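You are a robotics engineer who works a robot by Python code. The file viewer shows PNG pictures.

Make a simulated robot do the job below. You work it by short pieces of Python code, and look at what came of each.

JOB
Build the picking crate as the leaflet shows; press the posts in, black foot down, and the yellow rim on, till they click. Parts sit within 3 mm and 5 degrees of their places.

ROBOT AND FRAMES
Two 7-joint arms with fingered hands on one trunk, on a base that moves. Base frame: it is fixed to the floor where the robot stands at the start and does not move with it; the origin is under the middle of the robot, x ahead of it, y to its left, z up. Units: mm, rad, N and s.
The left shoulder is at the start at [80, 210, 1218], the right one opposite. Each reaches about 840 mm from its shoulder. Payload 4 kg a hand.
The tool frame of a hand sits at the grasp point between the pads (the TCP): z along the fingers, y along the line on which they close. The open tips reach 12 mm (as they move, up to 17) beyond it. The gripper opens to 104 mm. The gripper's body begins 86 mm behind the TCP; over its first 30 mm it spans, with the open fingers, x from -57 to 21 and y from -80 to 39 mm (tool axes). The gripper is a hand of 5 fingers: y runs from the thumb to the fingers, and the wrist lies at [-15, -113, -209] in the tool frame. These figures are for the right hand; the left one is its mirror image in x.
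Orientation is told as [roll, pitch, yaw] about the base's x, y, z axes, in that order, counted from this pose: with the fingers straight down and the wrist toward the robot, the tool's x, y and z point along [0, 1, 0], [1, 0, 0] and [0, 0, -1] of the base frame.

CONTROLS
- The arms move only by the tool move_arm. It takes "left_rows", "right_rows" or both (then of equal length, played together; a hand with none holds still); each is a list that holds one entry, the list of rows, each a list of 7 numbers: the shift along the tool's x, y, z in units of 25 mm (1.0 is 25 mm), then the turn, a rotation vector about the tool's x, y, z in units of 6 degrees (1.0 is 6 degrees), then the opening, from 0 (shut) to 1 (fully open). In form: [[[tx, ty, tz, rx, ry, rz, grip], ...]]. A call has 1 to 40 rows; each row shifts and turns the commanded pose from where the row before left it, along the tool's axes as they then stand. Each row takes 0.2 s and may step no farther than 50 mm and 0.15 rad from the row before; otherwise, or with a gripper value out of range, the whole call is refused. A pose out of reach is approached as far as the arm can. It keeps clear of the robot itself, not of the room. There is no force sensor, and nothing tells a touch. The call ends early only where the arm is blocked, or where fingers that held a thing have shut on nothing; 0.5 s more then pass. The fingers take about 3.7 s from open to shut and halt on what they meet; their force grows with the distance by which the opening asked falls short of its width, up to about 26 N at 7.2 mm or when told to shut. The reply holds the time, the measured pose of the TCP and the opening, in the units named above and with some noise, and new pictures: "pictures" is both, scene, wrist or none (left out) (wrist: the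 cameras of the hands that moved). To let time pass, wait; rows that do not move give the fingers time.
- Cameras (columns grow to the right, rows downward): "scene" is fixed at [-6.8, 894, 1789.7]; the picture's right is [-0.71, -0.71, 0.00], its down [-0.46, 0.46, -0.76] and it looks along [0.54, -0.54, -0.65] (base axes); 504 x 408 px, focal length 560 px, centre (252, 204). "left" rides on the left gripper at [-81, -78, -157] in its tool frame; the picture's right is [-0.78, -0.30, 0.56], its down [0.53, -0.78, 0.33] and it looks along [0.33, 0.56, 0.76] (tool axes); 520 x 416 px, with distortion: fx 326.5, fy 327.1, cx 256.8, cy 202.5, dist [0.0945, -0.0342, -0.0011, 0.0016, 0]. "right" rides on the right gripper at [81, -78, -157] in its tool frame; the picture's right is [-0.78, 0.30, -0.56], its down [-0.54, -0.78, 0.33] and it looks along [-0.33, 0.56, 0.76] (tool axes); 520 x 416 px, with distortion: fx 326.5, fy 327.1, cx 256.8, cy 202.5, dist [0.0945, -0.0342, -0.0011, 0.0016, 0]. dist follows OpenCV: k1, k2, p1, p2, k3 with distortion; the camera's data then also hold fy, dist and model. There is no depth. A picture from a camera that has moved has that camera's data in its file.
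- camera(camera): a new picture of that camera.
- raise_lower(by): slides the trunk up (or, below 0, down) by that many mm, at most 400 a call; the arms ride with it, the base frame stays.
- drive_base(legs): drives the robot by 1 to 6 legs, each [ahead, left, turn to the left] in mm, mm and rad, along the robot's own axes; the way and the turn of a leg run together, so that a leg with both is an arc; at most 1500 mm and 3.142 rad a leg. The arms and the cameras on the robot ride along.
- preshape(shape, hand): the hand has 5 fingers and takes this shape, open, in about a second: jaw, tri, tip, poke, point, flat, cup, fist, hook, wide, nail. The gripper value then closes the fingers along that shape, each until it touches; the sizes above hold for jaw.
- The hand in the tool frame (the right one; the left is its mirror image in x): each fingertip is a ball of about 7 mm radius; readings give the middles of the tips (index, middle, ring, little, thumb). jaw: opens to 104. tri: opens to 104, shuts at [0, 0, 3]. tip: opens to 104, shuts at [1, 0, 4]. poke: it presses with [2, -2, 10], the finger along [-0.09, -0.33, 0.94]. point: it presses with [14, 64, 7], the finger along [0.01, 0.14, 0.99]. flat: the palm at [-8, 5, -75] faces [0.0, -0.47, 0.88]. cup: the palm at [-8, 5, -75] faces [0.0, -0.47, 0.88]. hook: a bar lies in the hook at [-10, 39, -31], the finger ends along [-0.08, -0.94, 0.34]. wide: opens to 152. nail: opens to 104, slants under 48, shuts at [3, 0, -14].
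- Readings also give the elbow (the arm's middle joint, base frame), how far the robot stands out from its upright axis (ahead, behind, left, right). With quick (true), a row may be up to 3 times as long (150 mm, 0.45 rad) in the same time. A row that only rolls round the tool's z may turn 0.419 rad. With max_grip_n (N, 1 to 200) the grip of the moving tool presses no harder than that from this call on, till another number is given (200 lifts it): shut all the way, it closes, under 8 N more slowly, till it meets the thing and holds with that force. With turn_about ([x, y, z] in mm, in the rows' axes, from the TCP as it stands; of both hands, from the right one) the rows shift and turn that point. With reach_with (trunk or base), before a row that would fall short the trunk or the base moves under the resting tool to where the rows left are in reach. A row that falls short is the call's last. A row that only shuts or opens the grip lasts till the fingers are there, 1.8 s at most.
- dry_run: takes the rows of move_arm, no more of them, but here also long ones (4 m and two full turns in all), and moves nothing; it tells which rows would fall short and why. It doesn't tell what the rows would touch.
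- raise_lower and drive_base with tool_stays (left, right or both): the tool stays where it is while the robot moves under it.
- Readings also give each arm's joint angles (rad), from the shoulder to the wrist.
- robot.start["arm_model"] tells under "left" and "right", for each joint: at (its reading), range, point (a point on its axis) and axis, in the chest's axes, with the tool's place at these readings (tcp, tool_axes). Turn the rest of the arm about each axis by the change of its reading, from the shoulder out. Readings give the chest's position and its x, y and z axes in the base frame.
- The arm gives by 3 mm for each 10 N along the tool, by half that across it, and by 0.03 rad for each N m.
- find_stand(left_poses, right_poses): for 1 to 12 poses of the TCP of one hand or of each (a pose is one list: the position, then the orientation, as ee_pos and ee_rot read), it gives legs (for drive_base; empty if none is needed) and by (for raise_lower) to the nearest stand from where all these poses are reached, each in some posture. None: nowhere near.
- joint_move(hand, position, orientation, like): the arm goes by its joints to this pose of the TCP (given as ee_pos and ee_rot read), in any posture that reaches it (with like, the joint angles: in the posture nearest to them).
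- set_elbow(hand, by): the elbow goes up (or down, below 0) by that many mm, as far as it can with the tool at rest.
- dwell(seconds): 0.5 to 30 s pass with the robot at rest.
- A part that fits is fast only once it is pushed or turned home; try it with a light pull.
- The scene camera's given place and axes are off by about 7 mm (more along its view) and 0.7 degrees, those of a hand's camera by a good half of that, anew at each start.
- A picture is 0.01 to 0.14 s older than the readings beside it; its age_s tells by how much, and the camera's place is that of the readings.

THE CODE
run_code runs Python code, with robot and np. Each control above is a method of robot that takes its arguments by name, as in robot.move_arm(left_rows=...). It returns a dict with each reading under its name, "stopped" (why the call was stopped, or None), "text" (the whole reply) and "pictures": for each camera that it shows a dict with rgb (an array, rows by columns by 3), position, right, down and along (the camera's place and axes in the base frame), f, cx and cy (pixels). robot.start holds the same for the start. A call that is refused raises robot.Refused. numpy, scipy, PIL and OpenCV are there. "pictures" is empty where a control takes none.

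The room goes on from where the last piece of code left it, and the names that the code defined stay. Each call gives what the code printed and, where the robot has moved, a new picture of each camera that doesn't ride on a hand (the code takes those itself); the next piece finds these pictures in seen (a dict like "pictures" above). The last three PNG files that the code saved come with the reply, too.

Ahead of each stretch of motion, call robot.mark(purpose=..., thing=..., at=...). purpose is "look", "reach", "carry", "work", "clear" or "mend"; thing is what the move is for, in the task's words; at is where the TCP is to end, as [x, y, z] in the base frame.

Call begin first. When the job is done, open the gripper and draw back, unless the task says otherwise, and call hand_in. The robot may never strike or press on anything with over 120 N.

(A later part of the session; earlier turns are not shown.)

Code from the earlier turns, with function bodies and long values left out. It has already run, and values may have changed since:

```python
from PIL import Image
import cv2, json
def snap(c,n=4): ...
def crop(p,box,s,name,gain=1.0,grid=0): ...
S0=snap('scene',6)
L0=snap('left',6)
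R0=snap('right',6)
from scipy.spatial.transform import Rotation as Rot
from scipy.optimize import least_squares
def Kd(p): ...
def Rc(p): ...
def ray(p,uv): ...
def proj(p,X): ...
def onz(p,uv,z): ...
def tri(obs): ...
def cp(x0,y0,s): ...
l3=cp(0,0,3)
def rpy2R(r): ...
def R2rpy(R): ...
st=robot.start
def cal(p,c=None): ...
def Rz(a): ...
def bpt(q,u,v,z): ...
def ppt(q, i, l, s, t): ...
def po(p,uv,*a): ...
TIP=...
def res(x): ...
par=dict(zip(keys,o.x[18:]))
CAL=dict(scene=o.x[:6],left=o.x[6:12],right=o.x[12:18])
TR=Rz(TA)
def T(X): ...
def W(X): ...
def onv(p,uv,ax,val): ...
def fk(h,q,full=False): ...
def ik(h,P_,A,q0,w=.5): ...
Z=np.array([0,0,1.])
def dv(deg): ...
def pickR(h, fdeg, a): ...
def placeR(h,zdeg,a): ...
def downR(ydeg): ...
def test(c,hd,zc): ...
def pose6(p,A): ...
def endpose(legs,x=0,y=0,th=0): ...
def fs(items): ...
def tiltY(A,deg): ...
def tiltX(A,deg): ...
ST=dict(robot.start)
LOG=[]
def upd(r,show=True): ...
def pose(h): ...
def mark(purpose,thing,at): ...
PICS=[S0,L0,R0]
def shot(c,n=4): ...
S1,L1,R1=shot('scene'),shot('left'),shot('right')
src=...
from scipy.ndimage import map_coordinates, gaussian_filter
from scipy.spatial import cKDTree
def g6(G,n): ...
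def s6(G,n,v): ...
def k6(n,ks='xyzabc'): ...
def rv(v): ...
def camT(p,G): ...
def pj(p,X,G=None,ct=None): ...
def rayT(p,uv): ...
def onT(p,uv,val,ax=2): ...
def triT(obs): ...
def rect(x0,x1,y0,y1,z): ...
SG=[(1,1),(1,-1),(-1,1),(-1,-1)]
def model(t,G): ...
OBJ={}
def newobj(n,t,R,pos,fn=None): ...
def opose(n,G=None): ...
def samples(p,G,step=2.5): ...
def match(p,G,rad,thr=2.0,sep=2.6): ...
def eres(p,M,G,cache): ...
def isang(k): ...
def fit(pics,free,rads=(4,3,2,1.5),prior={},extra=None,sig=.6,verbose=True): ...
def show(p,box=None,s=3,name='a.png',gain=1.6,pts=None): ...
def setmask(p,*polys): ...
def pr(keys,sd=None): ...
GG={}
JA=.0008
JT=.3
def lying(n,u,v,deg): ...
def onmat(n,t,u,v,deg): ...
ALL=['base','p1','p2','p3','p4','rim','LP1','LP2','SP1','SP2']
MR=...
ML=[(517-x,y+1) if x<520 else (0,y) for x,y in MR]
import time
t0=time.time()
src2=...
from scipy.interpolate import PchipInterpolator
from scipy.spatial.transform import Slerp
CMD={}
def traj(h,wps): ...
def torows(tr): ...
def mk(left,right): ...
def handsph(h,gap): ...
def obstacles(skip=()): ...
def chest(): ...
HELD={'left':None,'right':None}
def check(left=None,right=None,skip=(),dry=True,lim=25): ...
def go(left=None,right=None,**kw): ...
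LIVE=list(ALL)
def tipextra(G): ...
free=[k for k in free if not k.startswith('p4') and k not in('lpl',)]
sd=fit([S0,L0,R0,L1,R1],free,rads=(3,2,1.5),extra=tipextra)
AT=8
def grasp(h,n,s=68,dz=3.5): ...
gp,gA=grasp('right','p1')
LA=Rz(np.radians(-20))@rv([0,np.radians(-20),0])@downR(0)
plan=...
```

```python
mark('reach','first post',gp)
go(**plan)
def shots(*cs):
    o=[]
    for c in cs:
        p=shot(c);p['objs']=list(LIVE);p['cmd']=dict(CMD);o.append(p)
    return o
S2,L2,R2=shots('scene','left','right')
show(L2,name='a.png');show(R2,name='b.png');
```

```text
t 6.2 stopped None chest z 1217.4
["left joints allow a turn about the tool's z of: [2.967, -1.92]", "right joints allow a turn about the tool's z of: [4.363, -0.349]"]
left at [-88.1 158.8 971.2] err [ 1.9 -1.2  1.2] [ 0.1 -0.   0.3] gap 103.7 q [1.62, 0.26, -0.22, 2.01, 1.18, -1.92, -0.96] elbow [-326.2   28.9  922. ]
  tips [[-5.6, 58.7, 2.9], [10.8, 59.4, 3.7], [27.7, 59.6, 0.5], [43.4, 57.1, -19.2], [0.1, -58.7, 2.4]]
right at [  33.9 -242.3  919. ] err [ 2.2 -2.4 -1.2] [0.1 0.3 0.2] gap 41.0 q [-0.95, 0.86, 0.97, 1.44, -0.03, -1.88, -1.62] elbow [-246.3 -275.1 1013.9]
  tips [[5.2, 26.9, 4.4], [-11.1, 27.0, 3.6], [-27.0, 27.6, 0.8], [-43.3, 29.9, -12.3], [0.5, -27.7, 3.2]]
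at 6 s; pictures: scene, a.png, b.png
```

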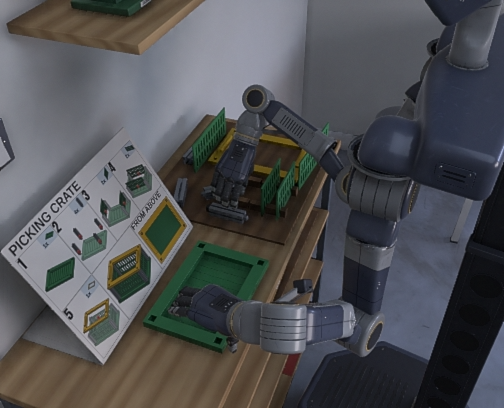

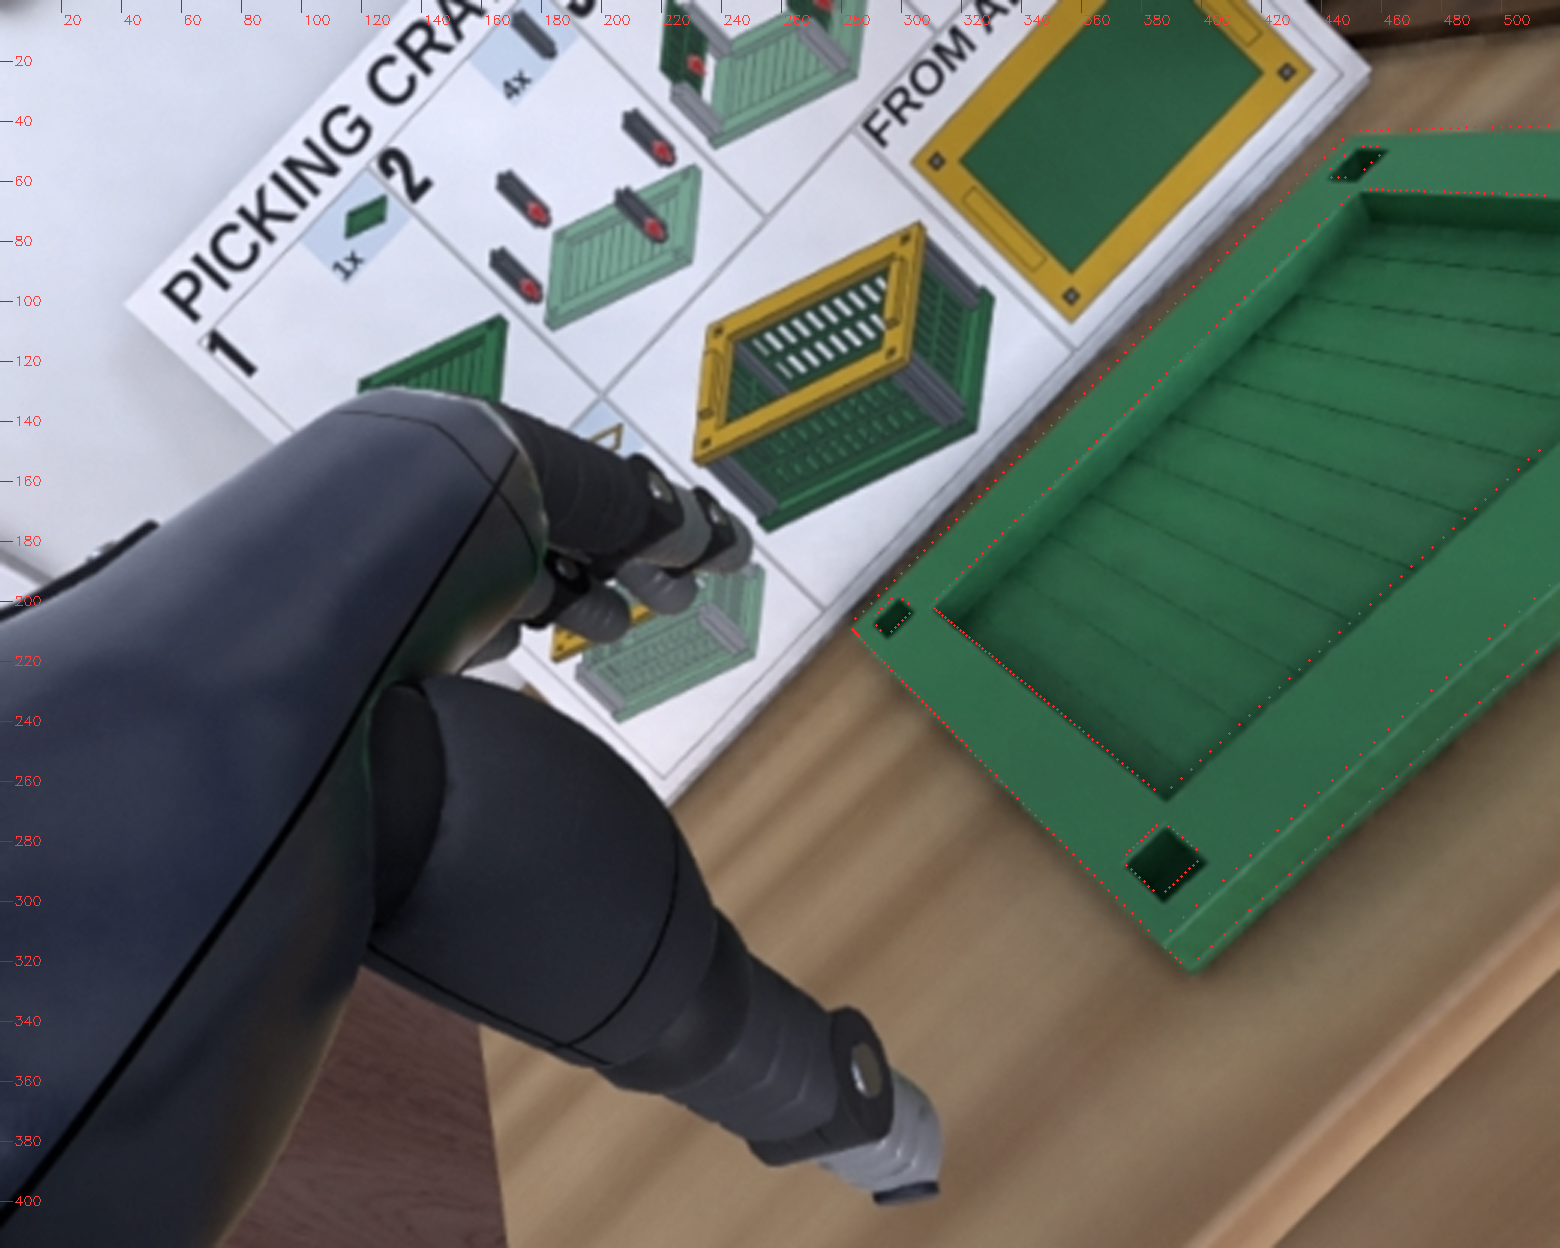

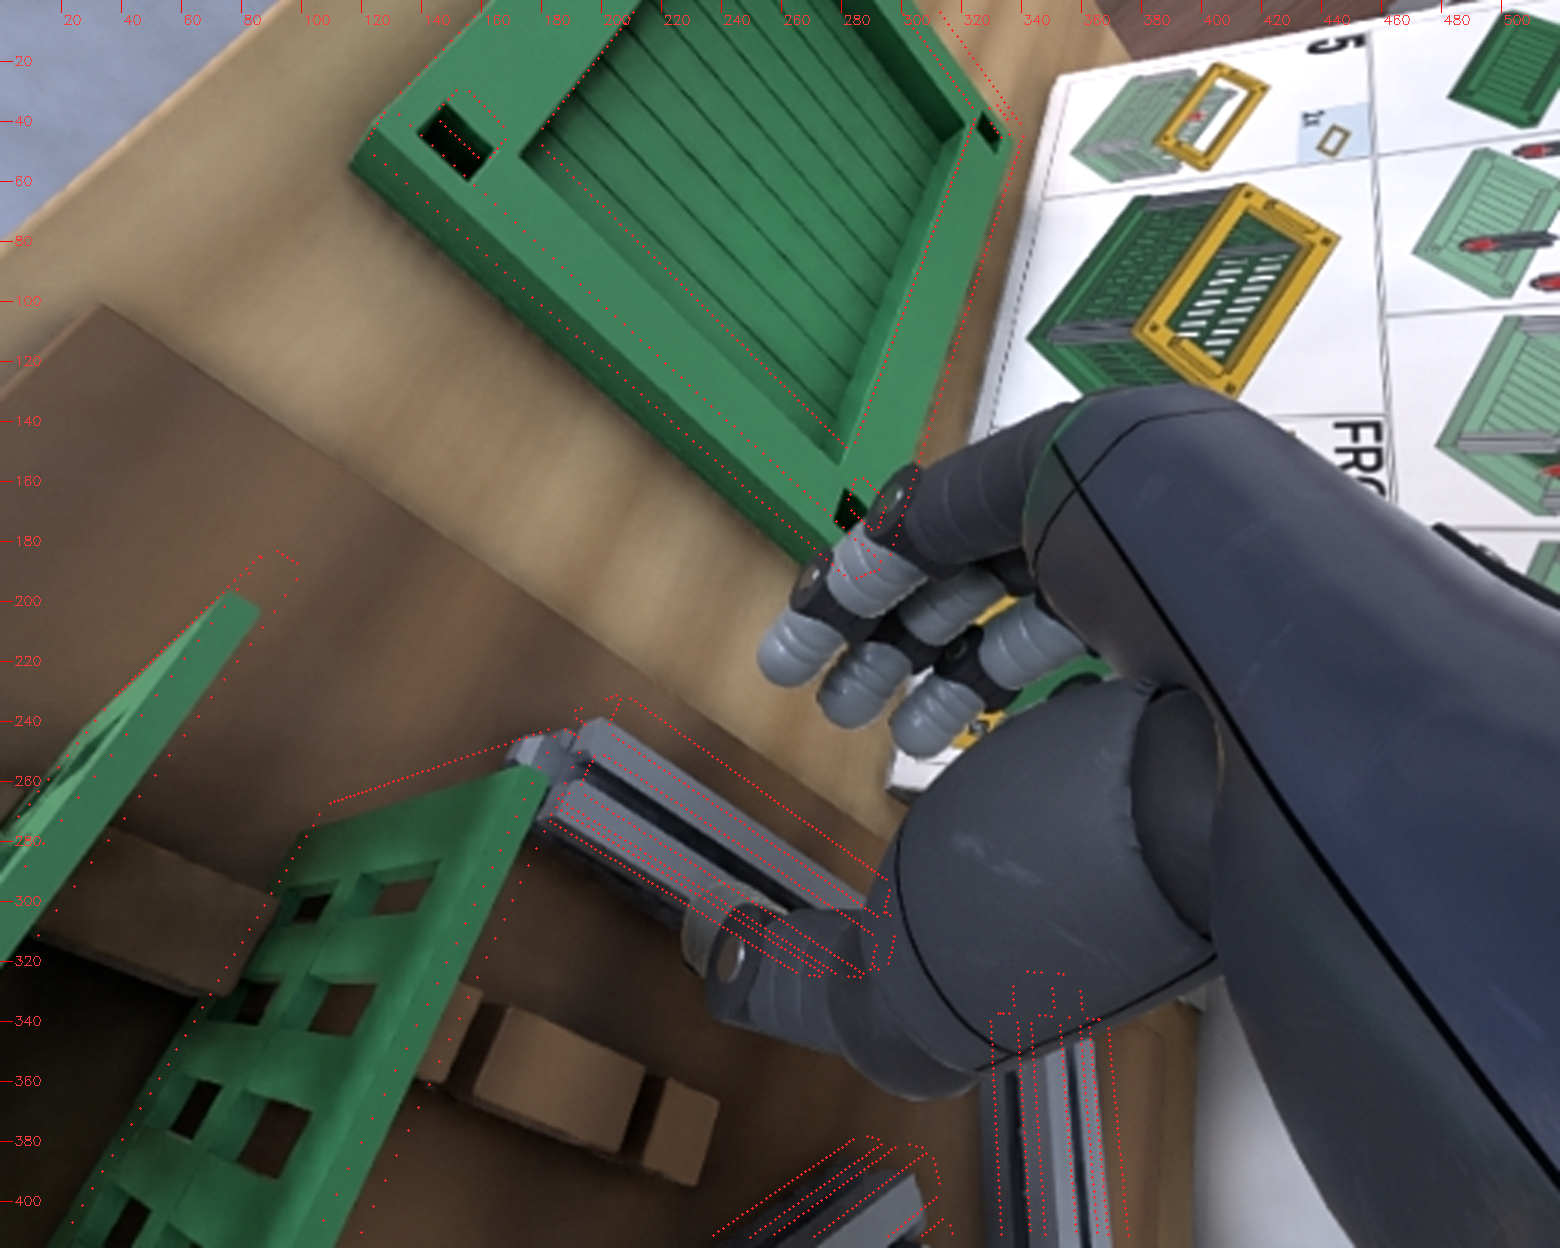

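```python
def op(n,X,G=None):
    R,t=opose(n,G);return np.asarray(X,float)@R.T+t
def hole(k,G=None):
    G=G or GG;return op('base',[G['hu']*(1 if k[0]=='F' else -1),G['hv']*(1 if k[1]=='L' else -1),0],G)
def ptfit(free,obs,st_=10,sa=.02):
    for k in free: GG.setdefault(k,0.)
    x0=np.array([GG[k] for k in free]);s_=np.array([sa if isang(k) else st_ for k in free])
    def f(x):
        G=dict(GG);G.update(zip(free,x));return np.concatenate([pj(p,op(n,X,G),G)[0]-uv for p,n,X,uv in obs]+[(x-x0)/s_])
    o=least_squares(f,x0,x_scale=s_);GG.update(zip(free,map(float,o.x)));print('ptfit',o.fun[:2*len(obs)]);pr(free)
def jk(*ps): return sum([k6('j%d'%p['id']) for p in ps if p['cam']!='scene'],[])
MR40=[(250,220),(262,190),(285,165),(305,150),(360,128),(400,123),(520,190),(520,416),(440,416),(400,330),(325,362),(300,369),(280,353),(236,342),(224,315),(232,294),(284,298),(298,262),(294,243),(272,243)]
setmask(R2,MR40);setmask(L2,ML);R2['skip']=['p4']
hu,hv=GG['hu'],GG['hv']
ptfit(jk(R2),[(R2,'base',[-hu,-hv,0],l3(456,141)),(R2,'base',[hu,hv,0],l3(988,130)),(R2,'p1',[-12,12,90.7],l3(601,717)),(R2,'SP2',[0,67.8,89.5],l3(246,601))],sa=.005)
sd=fit([R2],jk(R2),prior={k:(0,.01 if isang(k) else 10) for k in jk(R2)});pr(jk(R2),sd)
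sd=fit([L2],jk(L2),prior={k:(0,.01 if isang(k) else 10) for k in jk(L2)});pr(jk(L2),sd)
free2=free+jk(L2,R2)
sd=fit([S0,L0,R0,L1,R1,L2,R2],free2,rads=(3,3,2,1.5));pr(free2,sd)
def tipsT(h,s=None):
    s=s or ST;return T(np.array(s[h+'_ee_pos'])+np.array(s[h+'_fingertips'])@rpy2R(s[h+'_ee_rot']).T)
show(R2,name='b.png',pts=tipsT('right'));show(L2,name='a.png',pts=tipsT('left'));show(S2,(130,120,350,365),6,'c.png',pts=np.vstack([tipsT('left'),tipsT('right')]))
for h,p in(('left',L2),('right',R2)):
    R=rpy2R(ST[h+'_ee_rot']);print(R.T@(p['position']-np.array(ST[h+'_ee_pos'])),np.round((R.T@Rc(p)).T*1000))
```

```text
ptfit [-0.5  0.2  0.3  0.4  0.6 -0.5 -0.2  0. ]
j8.x 0.12, j8.y 5.57, j8.z 3.44, j8.a -0.03, j8.b -0.12, j8.c -0.07
right 8 [('base', 322, 0.17), ('p1', 126, 0.09), ('p2', 59, 0.26), ('p3', 110, 0.12), ('SP1', 75, 0.19), ('SP2', 54, 0.22)]
j8.x 0.23±0.05, j8.y 5.42±0.08, j8.z 3.17±0.10, j8.a 0.04±0.02, j8.b -0.12±0.02, j8.c 0.04±0.02
left 7 [('base', 361, 0.18)]
j7.x 2.15±0.23, j7.y -0.04±0.45, j7.z 1.39±0.75, j7.a -0.10±0.08, j7.b 0.16±0.10, j7.c -0.05±0.06
scene 0 [('base', 260, 0.08), ('p1', 36, 0.13), ('p2', 12, 0.22), ('p3', 6, 0.1), ('rim', 159, 0.13), ('LP1', 20, 0.17), ('LP2', 23, 0.08), ('SP1', 8, 0.21)]
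left 1 [('base', 432, 0.16), ('p1', 86, 0.11), ('p2', 11, 0.15), ('p3', 30, 0.17), ('SP1', 13, 0.11), ('SP2', 25, 0.08)]
right 2 [('p1', 58, 0.08), ('p2', 56, 0.1), ('p3', 1, 0.27), ('rim', 196, 0.14), ('LP1', 21, 0.06), ('LP2', 36, 0.05), ('SP1', 8, 0.15), ('SP2', 48, 0.1)]
left 4 [('base', 178, 0.13), ('p3', 4, 0.14)]
right 5 [('p1', 179, 0.08), ('p2', 82, 0.07), ('p3', 117, 0.11), ('rim', 307, 0.09), ('LP1', 57, 0.07), ('SP1', 52, 0.09), ('SP2', 87, 0.21)]
left 7 [('base', 360, 0.2)]
right 8 [('base', 322, 0.12), ('p1', 126, 0.05), ('p2', 58, 0.12), ('p3', 110, 0.11), ('SP1', 75, 0.08), ('SP2', 53, 0.07)]
scene.x 4.87±2.26, scene.y -6.81±2.14, scene.z 8.00±2.12, scene.a -0.13±0.08, scene.b -0.22±0.09, scene.c 0.37±0.09, left.x 0.96±0.85, left.y -0.54±0.83, left.z 3.64±1.04, left.a 0.12±0.08, left.b 0.20±0.07, left.c -0.62±0.06, right.x -1.87±0.77, right.y 1.64±0.42, right.z 5.49±0.92, right.a -0.22±0.06, right.b -0.13±0.05, right.c -0.18±0.06, j1.x -0.43±0.27, j1.y -0.07±0.27, j1.z 0.13±0.26, j1.a -0.04±0.04, j1.b 0.01±0.04, j1.c 0.00±0.03, j2.x -0.37±0.28, j2.y 0.01±0.28, j2.z 0.02±0.27, j2.a -0.00±0.04, j2.b 0.05±0.03, j2.c -0.03±0.04, j4.x 0.15±0.28, j4.y 0.06±0.27, j4.z 0.06±0.27, j4.a 0.02±0.04, j4.b -0.02±0.04, j4.c -0.01±0.04, j5.x 0.41±0.27, j5.y 0.04±0.28, j5.z -0.74±0.24, j5.a 0.04±0.04, j5.b 0.01±0.04, j5.c 0.03±0.04, base.x -4.39±0.44, base.y -2.21±0.45, base.z 859.78±1.13, base.c 0.03±0.08, p1.x 59.90±0.41, p1.y -242.82±0.38, p1.c -0.02±0.10, p2.x 111.72±0.46, p2.y -320.96±0.46, p2.c -139.23±0.16, p3.x 207.81±0.50, p3.y -272.65±0.57, p3.c 110.31±0.19, rim.x 76.21±0.57, rim.y -522.55±0.60, rim.c 91.36±0.09, LP1.x 221.25±0.64, LP1.y -484.76±0.90, LP1.c 1.44±0.18, LP2.x -77.47±0.54, LP2.y -505.29±3.30, LP2.c -3.50±0.23, SP1.x -18.13±0.36, SP1.y -342.42±0.41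, SP1.c 1.37±0.11, SP2.x -58.10±0.36, SP2.y -343.39±0.42, SP2.c 1.36±0.11, pw 12.07±0.03, pL 91.27±0.32, pg 2.43±0.04, pf 7.01±0.23, pfl 11.93±0.43, pc 4.63±0.24, hu 74.87±0.12, hv 114.92±0.16, bm 14.92±0.08, bmi 12.08±0.08, bh 7.25±0.06, bd 16.92±0.13, rm 15.33±0.16, rmi 11.63±0.13, rh 5.14±0.32, rd 11.07±0.23, spl 68.26±0.21, ph 89.89±0.27, pd 2.02±0.02, zm 851.09±1.12, j7.x 0.35±0.28, j7.y 0.04±0.26, j7.z -0.13±0.26, j7.a 0.02±0.04, j7.b 0.02±0.04, j7.c 0.01±0.04, j8.x -0.11±0.30, j8.y -0.04±0.30, j8.z 0.66±0.26, j8.a 0.06±0.04, j8.b -0.02±0.04, j8.c 0.01±0.04
[ -80.3  -78.6 -156.9] [[-776. -296.  556.]
 [ 534. -777.  332.]
 [ 334.  555.  762.]]
[  82.5  -78.4 -156.9] [[-776.  297. -556.]
 [-534. -779.  330.]
 [-335.  553.  763.]]
at 6 s; pictures: b.png, a.png, c.png
```

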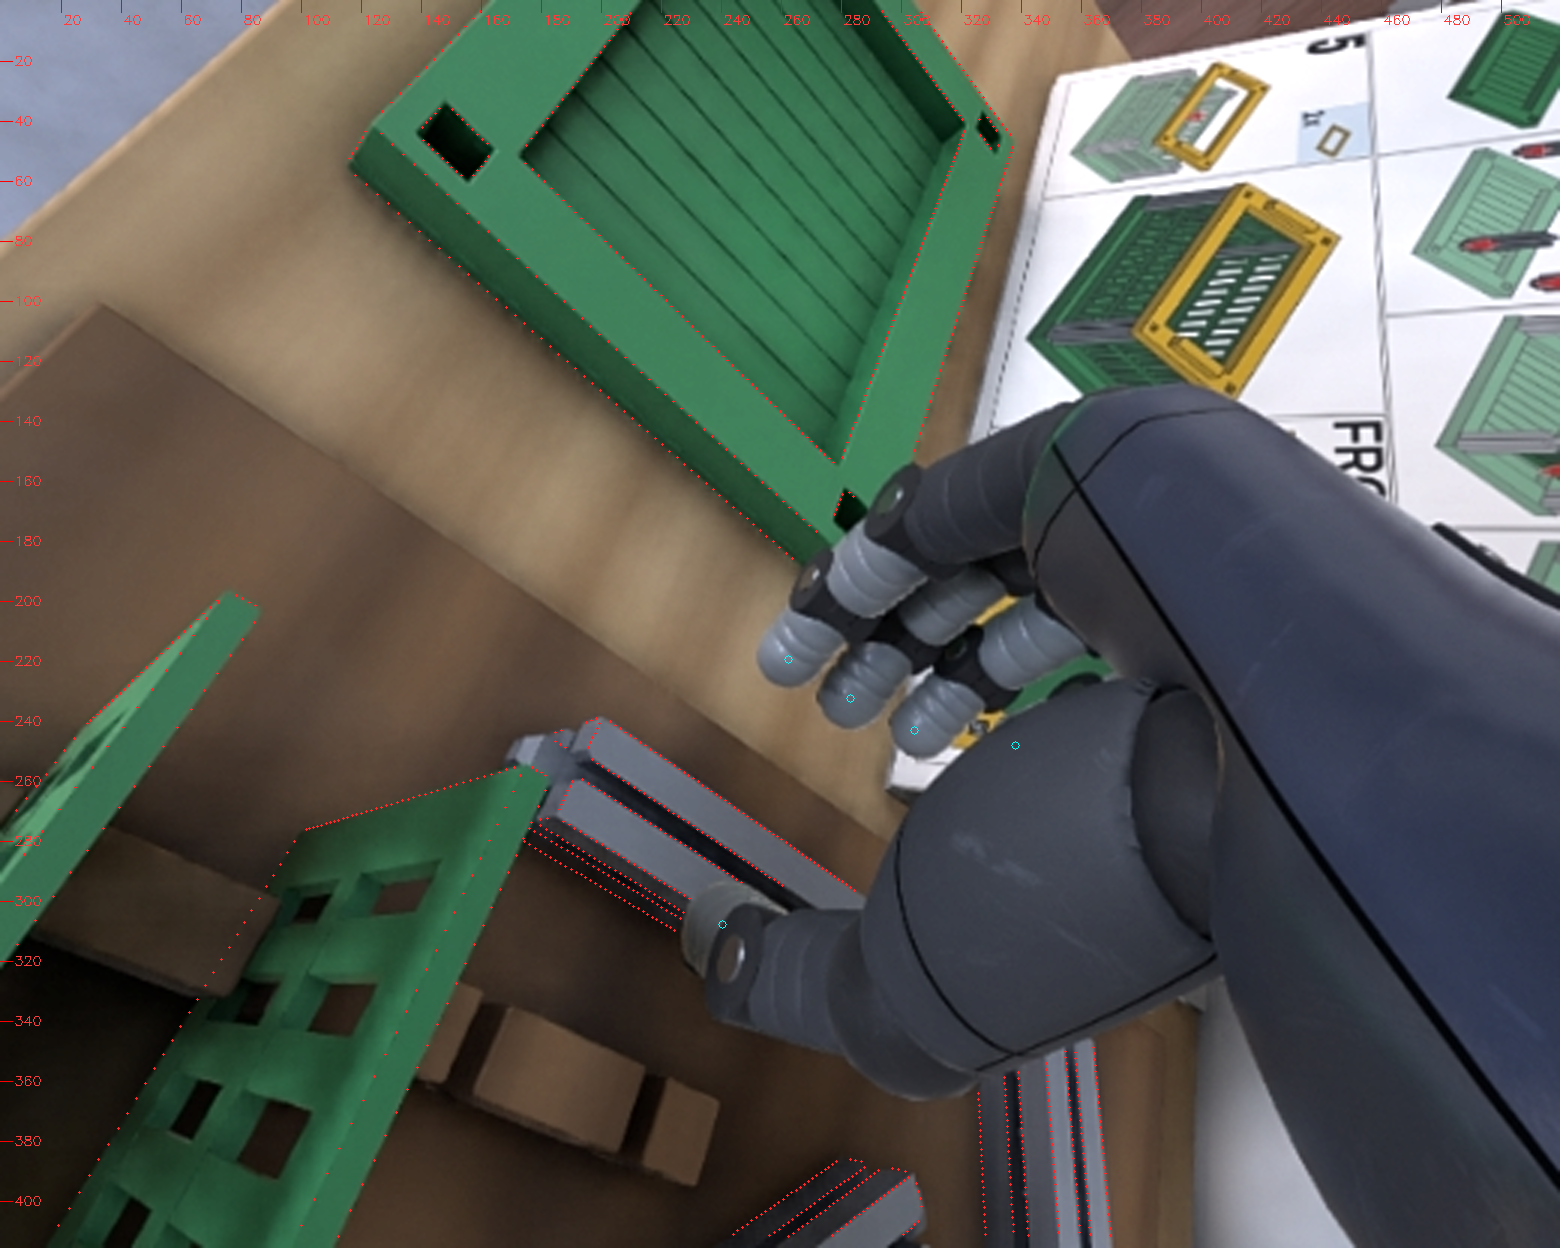

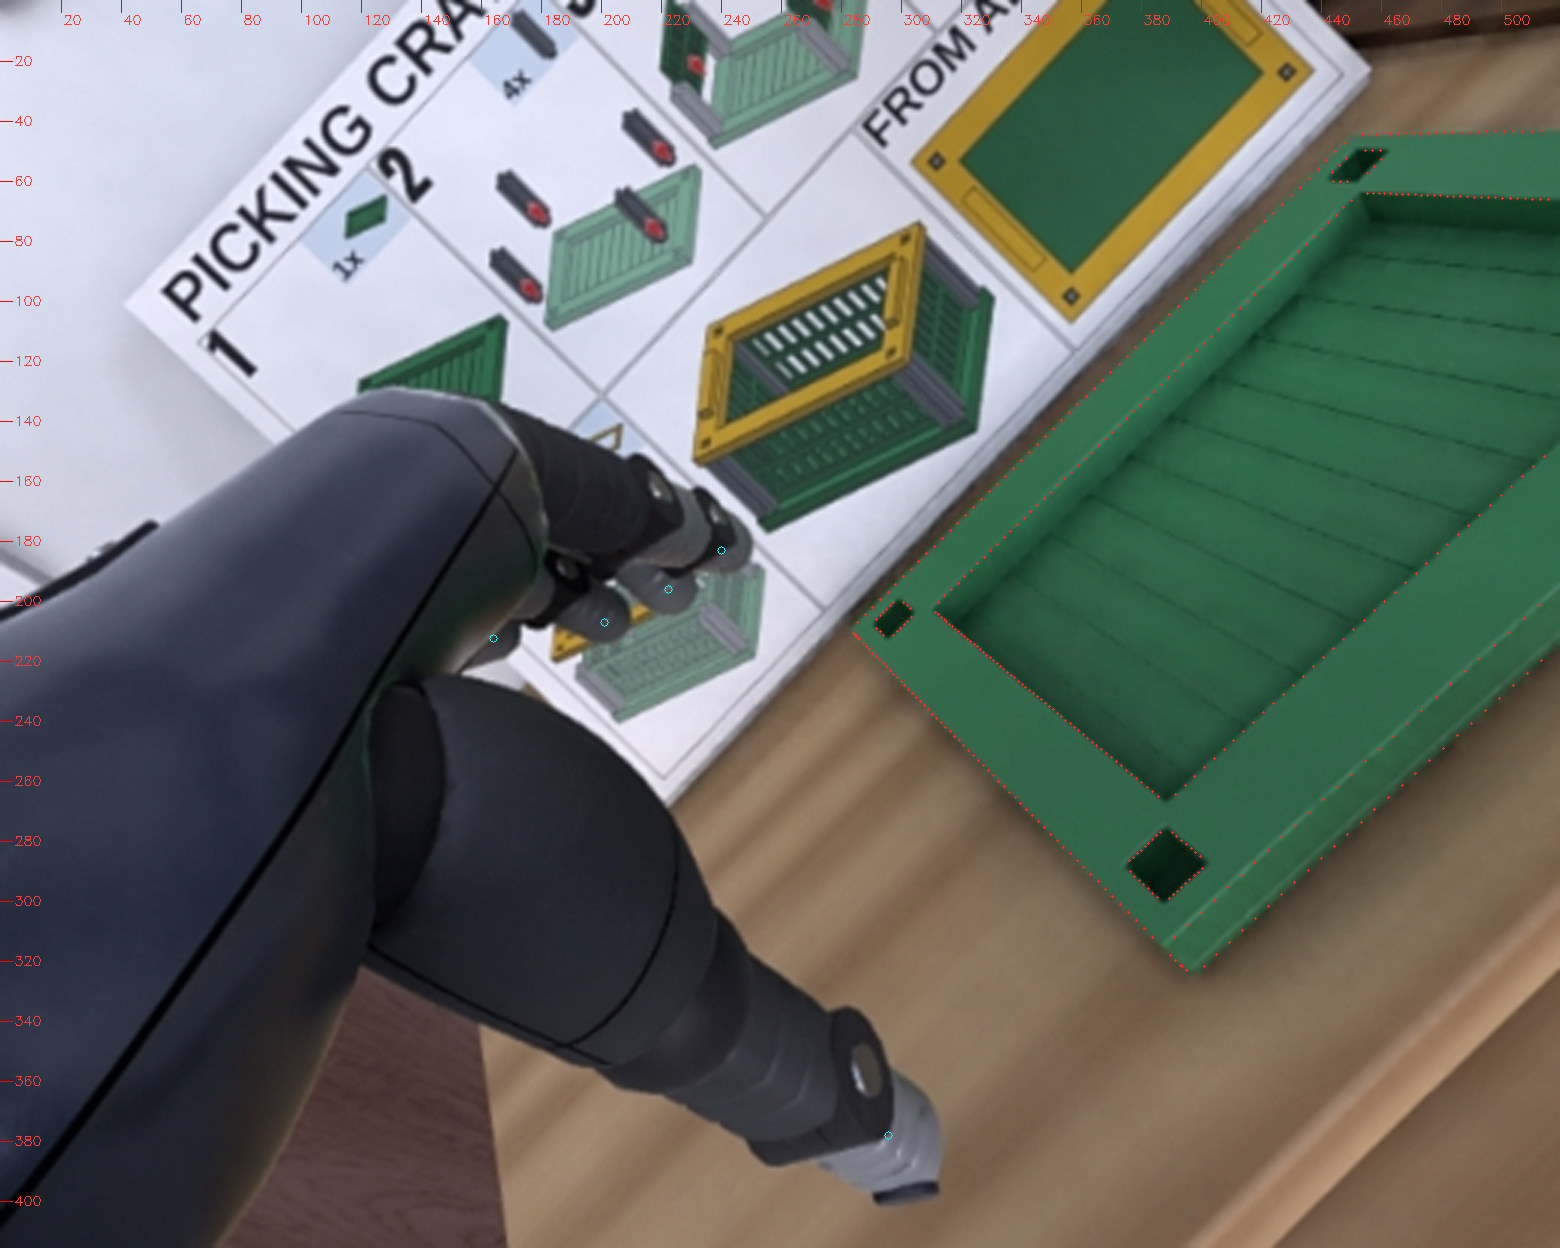

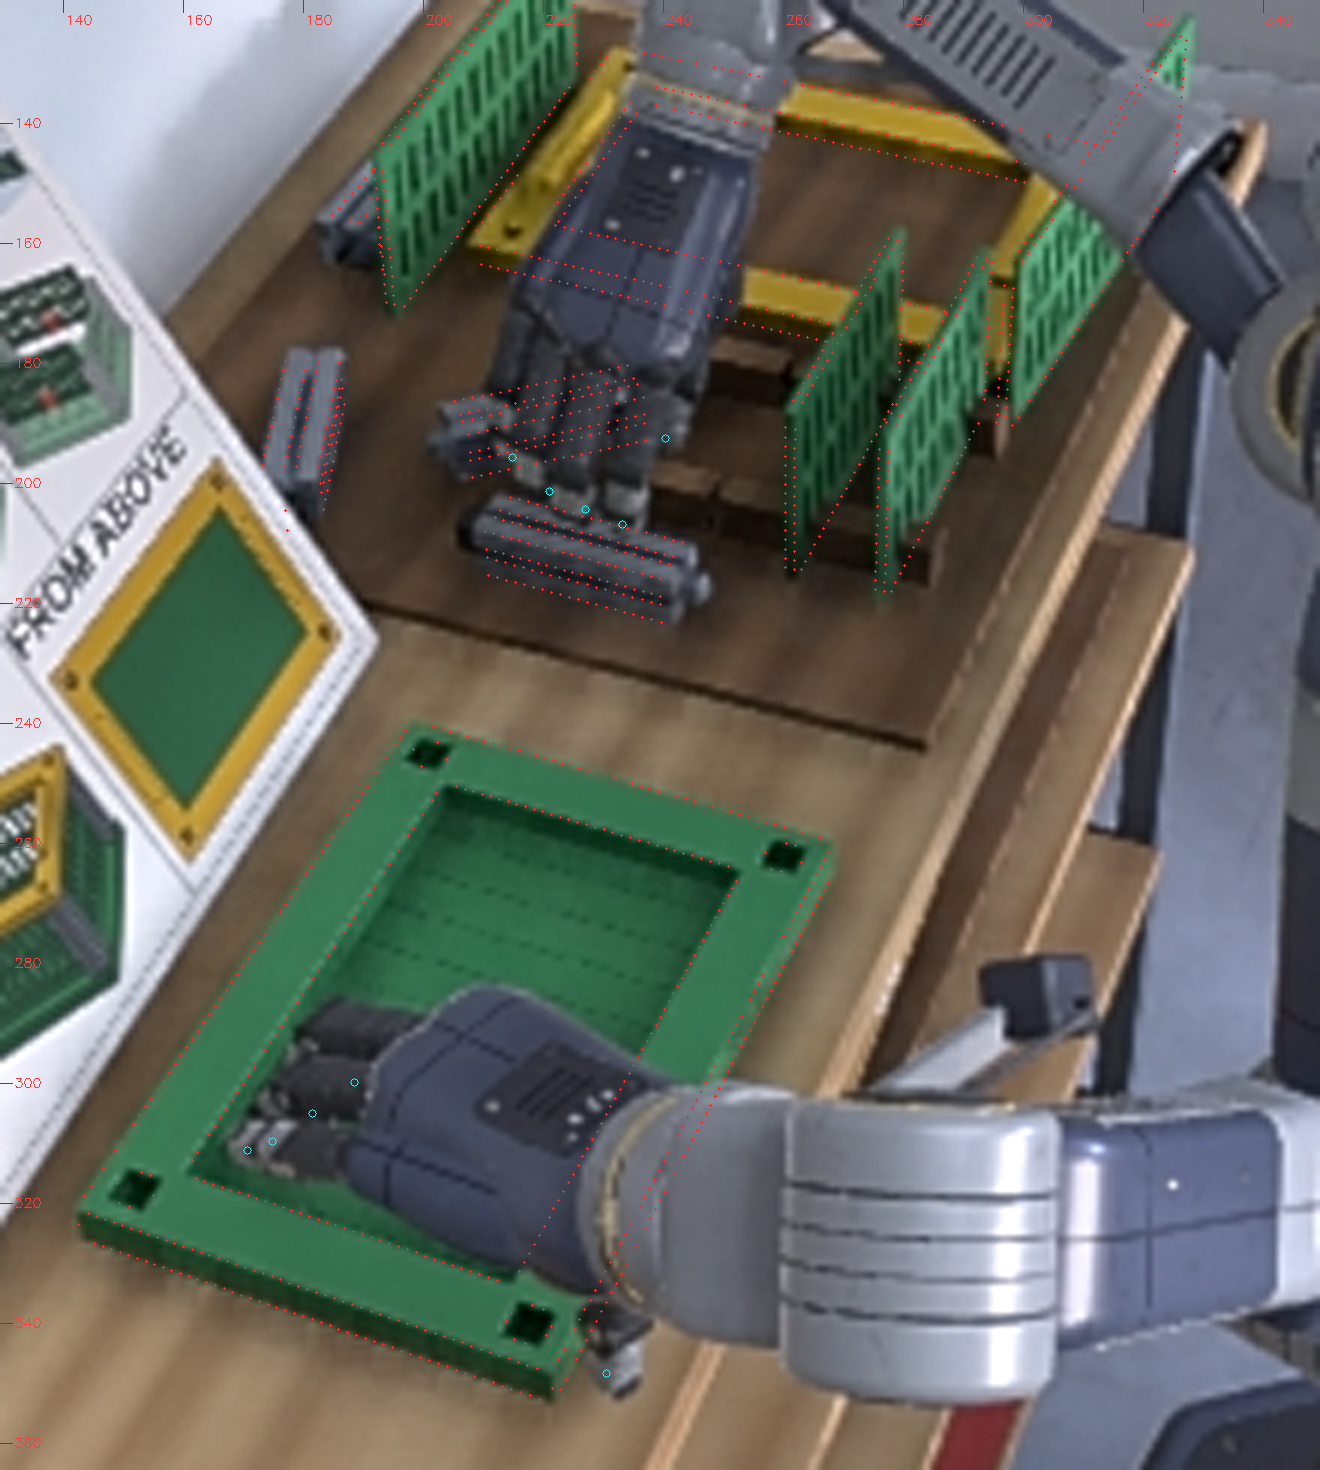

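```python
HEt={'right':np.array([80.9,-78.4,-156.7]),'left':np.array([-80.9,-78.4,-156.7])}
def orth(M):
    u,s_,v=np.linalg.svd(M);return u@v
HER={'right':orth(np.array([[-.7755,.2962,-.5574],[-.535,-.7773,.3313],[-.335,.555,.7612]]).T),'left':orth(np.array([[-.7755,-.2962,.5574],[.535,-.7773,.3313],[.335,.555,.7612]]).T)}
def toolT(p,G=None):
    G=G or GG;camT(p,G);j=g6(G,'j%d'%p['id']);h=p['cam']
    A=rv(j[3:])@p['_R']@HER[h].T;return p['_t']+j[:3]-A@HEt[h],A
def sync(*ps):
    for p in ps:
        h=p['cam'];t,A=toolT(p);print('sync',h,t-CMD[h][0],np.degrees(Rot.from_matrix(A@CMD[h][1].T).as_rotvec()));CMD[h]=(t,A,CMD[h][2])
sync(L2,R2)
gp,gA=grasp('right','p1');print(gp)
plan=dict(right=[(2,gp+[0,0,18],gA,.39),(5,gp,gA,.39),(6,gp,gA,.39),(7,gp,gA,0)])
check(**plan,dry=False)
go(**plan)
R3,=shots('right');setmask(R3,MR40);sync(R3)
show(R3,name='b.png',pts=tipsT('right'));
```

```text
sync left [ 2.1 -0.6  1. ] [0.  0.  0.3]
sync right [ 0.4 -2.7 -0.8] [-0.   0.4  0.1]
[  37.5 -242.8  866.7]
right ikerr 0.0 reach 444 q [-0.9  0.8  1.   1.3  0.  -1.7 -1.7] elbow [-259.1 -289.4  996.7] {'rack': (1.4, 'thumb', 6), 'p1': (-8.0, 'thumb', 7), 'table': (3.9, 'finger', 7), 'mat': (2.8, 'finger', 7), 'SP1': (24.3, 'thumb', 7)}
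arms (172, 'arm', 'arm', 0)
t 9.6 stopped None chest z 1218.0
["right joints allow a turn about the tool's z of: [4.189, -1.571]"]
right at [  38.9 -242.3  866.9] err [1.4 0.5 0.2] [ 0.2 -0.1 -0.2] gap 12.2 q [-0.96, 0.78, 1.02, 1.36, 0.02, -1.74, -1.68] elbow [-262.3 -284.9  995.7]
  tips [[6.0, 16.0, 3.9], [-11.9, 5.5, 4.0], [-27.3, 6.0, 0.0], [-41.5, 7.5, -12.2], [1.3, -13.9, 0.6]]
sync right [-0.   1.1 -0.2] [ 0.3 -0.1 -0.2]
at 10 s; pictures: scene, b.png
```

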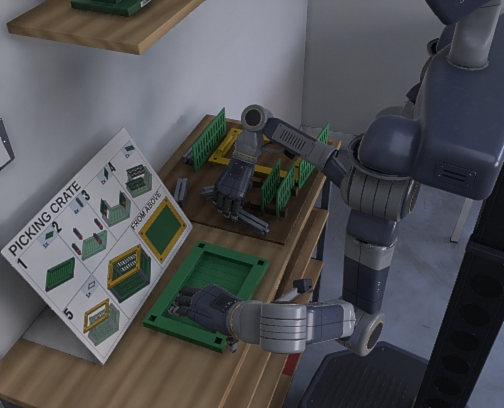

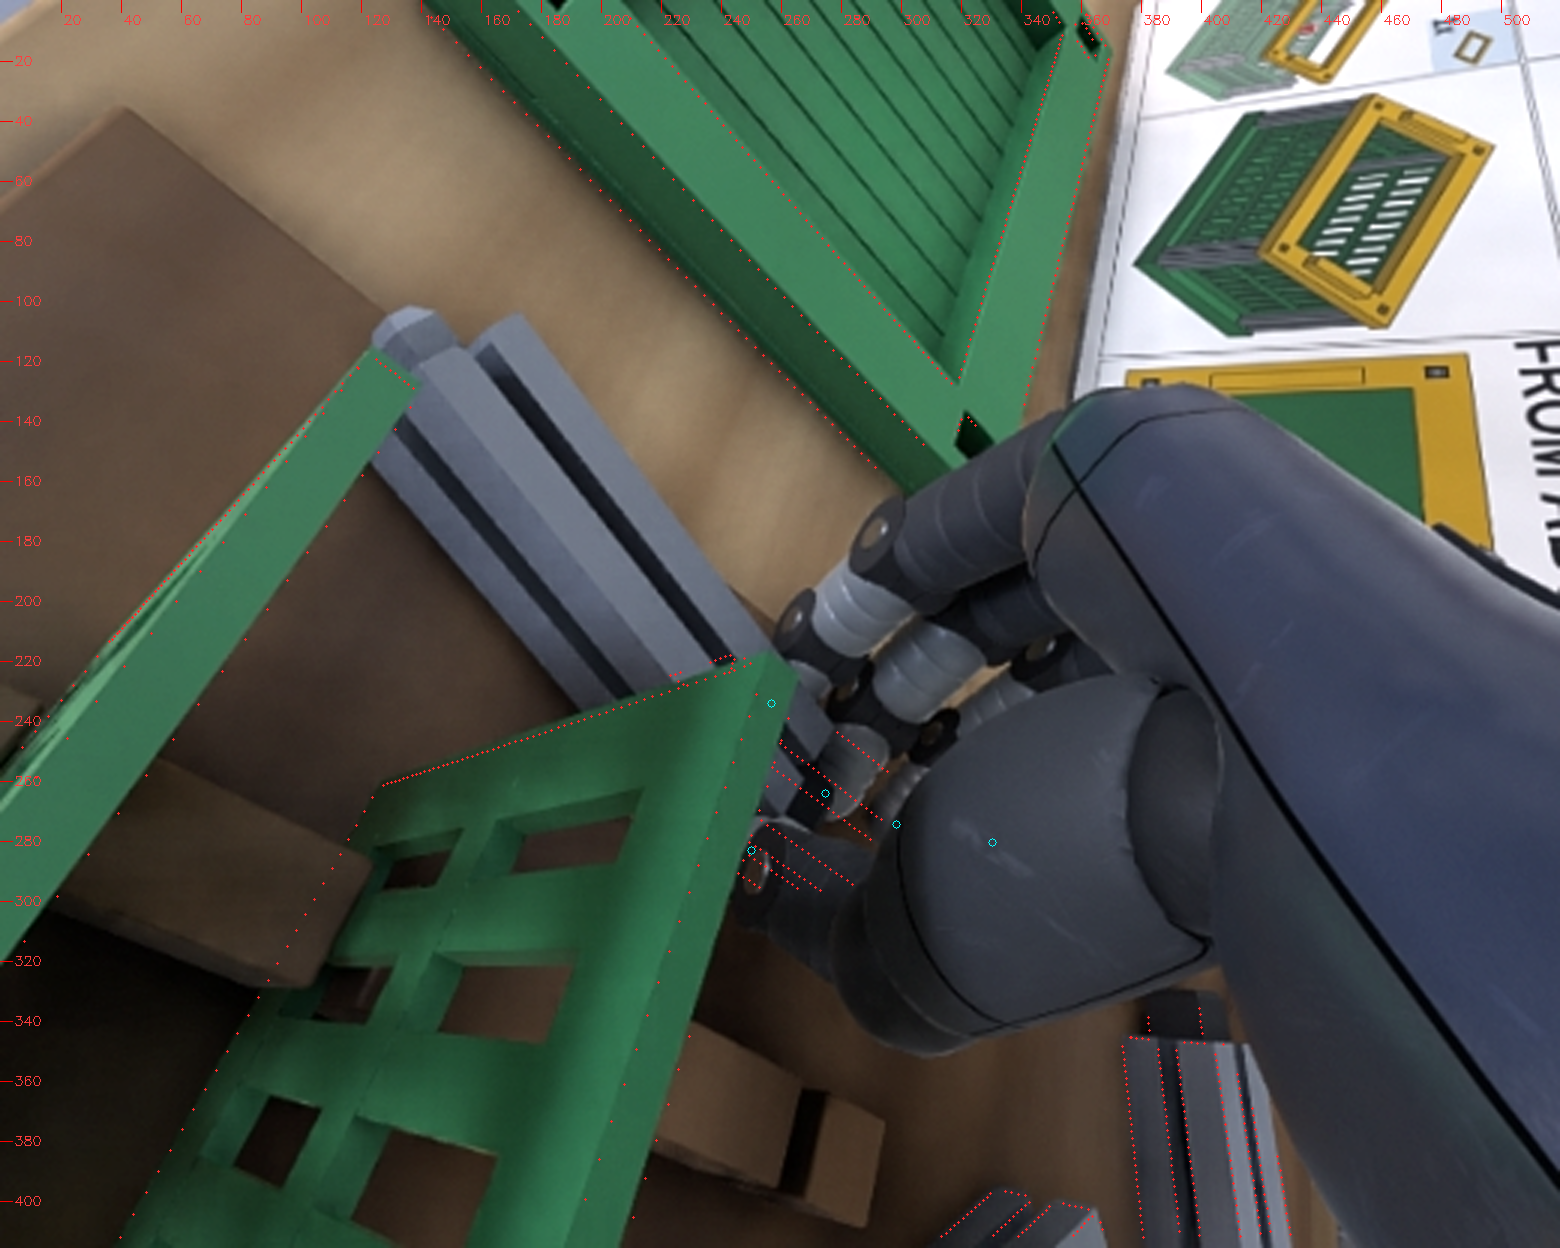

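```python
S3,=shots('scene')
R_,t_=opose('p1');newobj('p1b','post',Rz(np.radians(-12))@R_,[38,-243,864])
LIVE[LIVE.index('p1')]='p1b';R3['objs']=list(LIVE);S3['objs']=list(LIVE)
del R3['mask'];setmask(R3,[(256,205),(285,162),(360,128),(400,123),(520,190),(520,416),(440,416),(400,325),(310,355),(243,308),(245,270),(275,272),(280,240)])
ptfit(k6('p1b'),[(R3,'p1b',[-12,12,91],l3(520,313)),(R3,'p1b',[-12,12,0],l3(836,727)),(R3,'p1b',[12,12,0],l3(782,815)),(R3,'p1b',[2.5,12,91],l3(460,346))],st_=20,sa=.3)
R3['skip']=['p4'];sd=fit([R3],k6('p1b')+jk(R3),rads=(6,4,3,2));pr(k6('p1b')+jk(R3),sd)
print(opose('p1b')[1],np.round(opose('p1b')[0]*1000))
show(R3,(80,60,360,340),5,'b.png',pts=tipsT('right'));show(S3,(190,150,300,250),12,'a.png')
print(ST['text'])
```

```text
ptfit [-0.2  0.2  0.1 -0.4 -0.1  0.3  0.3 -0.2]
p1b.x 36.03, p1b.y -243.07, p1b.z 865.45, p1b.a -4.53, p1b.b -0.47, p1b.c -5.31
right 9 [('base', 238, 0.14), ('p1b', 336, 0.06), ('p2', 34, 0.18), ('p3', 115, 0.13), ('SP1', 97, 0.09), ('SP2', 75, 0.11)]
p1b.x 35.92±0.12, p1b.y -244.51±0.23, p1b.z 865.46±0.31, p1b.a -5.91±0.20, p1b.b 0.34±0.34, p1b.c -5.33±0.29, j9.x 0.25±0.02, j9.y -0.67±0.07, j9.z 0.20±0.05, j9.a -0.14±0.01, j9.b -0.00±0.01, j9.c 0.08±0.02
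[  35.9 -244.5  865.5] [[-298.   11. -955.]
 [-949.  103.  297.]
 [ 101.  995.  -20.]]
time_s: 9.6
left_ee_pos: [502.2, 498.2, 971.0]
left_ee_rot: [0.001, -0.347, 0.052]
left_finger_gap: 103.7
left_shape: jaw
left_fingertips: [[-5.6, 58.7, 2.9], [10.8, 59.4, 3.7], [27.7, 59.6, 0.5], [43.4, 57.1, -19.2], [0.1, -58.7, 2.4]]
left_joint angles: [1.618, 0.262, -0.216, 2.005, 1.176, -1.922, -0.967]
left_elbow: [329.2, 280.4, 925.2]
right_ee_pos: [773.2, 175.3, 866.9]
right_ee_rot: [-0.141, -0.004, 1.962]
right_finger_gap: 12.2
right_shape: jaw
right_fingertips: [[6.0, 16.0, 3.9], [-11.9, 5.5, 4.0], [-27.3, 6.0, 0.0], [-41.5, 7.5, -12.2], [1.3, -13.9, 0.6]]
right_joint angles: [-0.958, 0.78, 1.019, 1.36, 0.016, -1.744, -1.684]
right_elbow: [511.5, 20.1, 995.7]
right joints allow a turn about the tool's z of: [4.189, -1.571]
trunk travel left (down, up): [-593.0, 247.0]
robot x, y, heading: [329.9, 2.7, 0.257]
stands out: [523.0, 270.0, 539.0, 300.0]
chest position: [330.1, 6.6, 1218.0]
chest axes: [[0.9673, 0.2535, -0.0017], [-0.2535, 0.9673, -0.0014], [0.0013, 0.0018, 1.0]]
at 10 s; pictures: b.png, a.png
```

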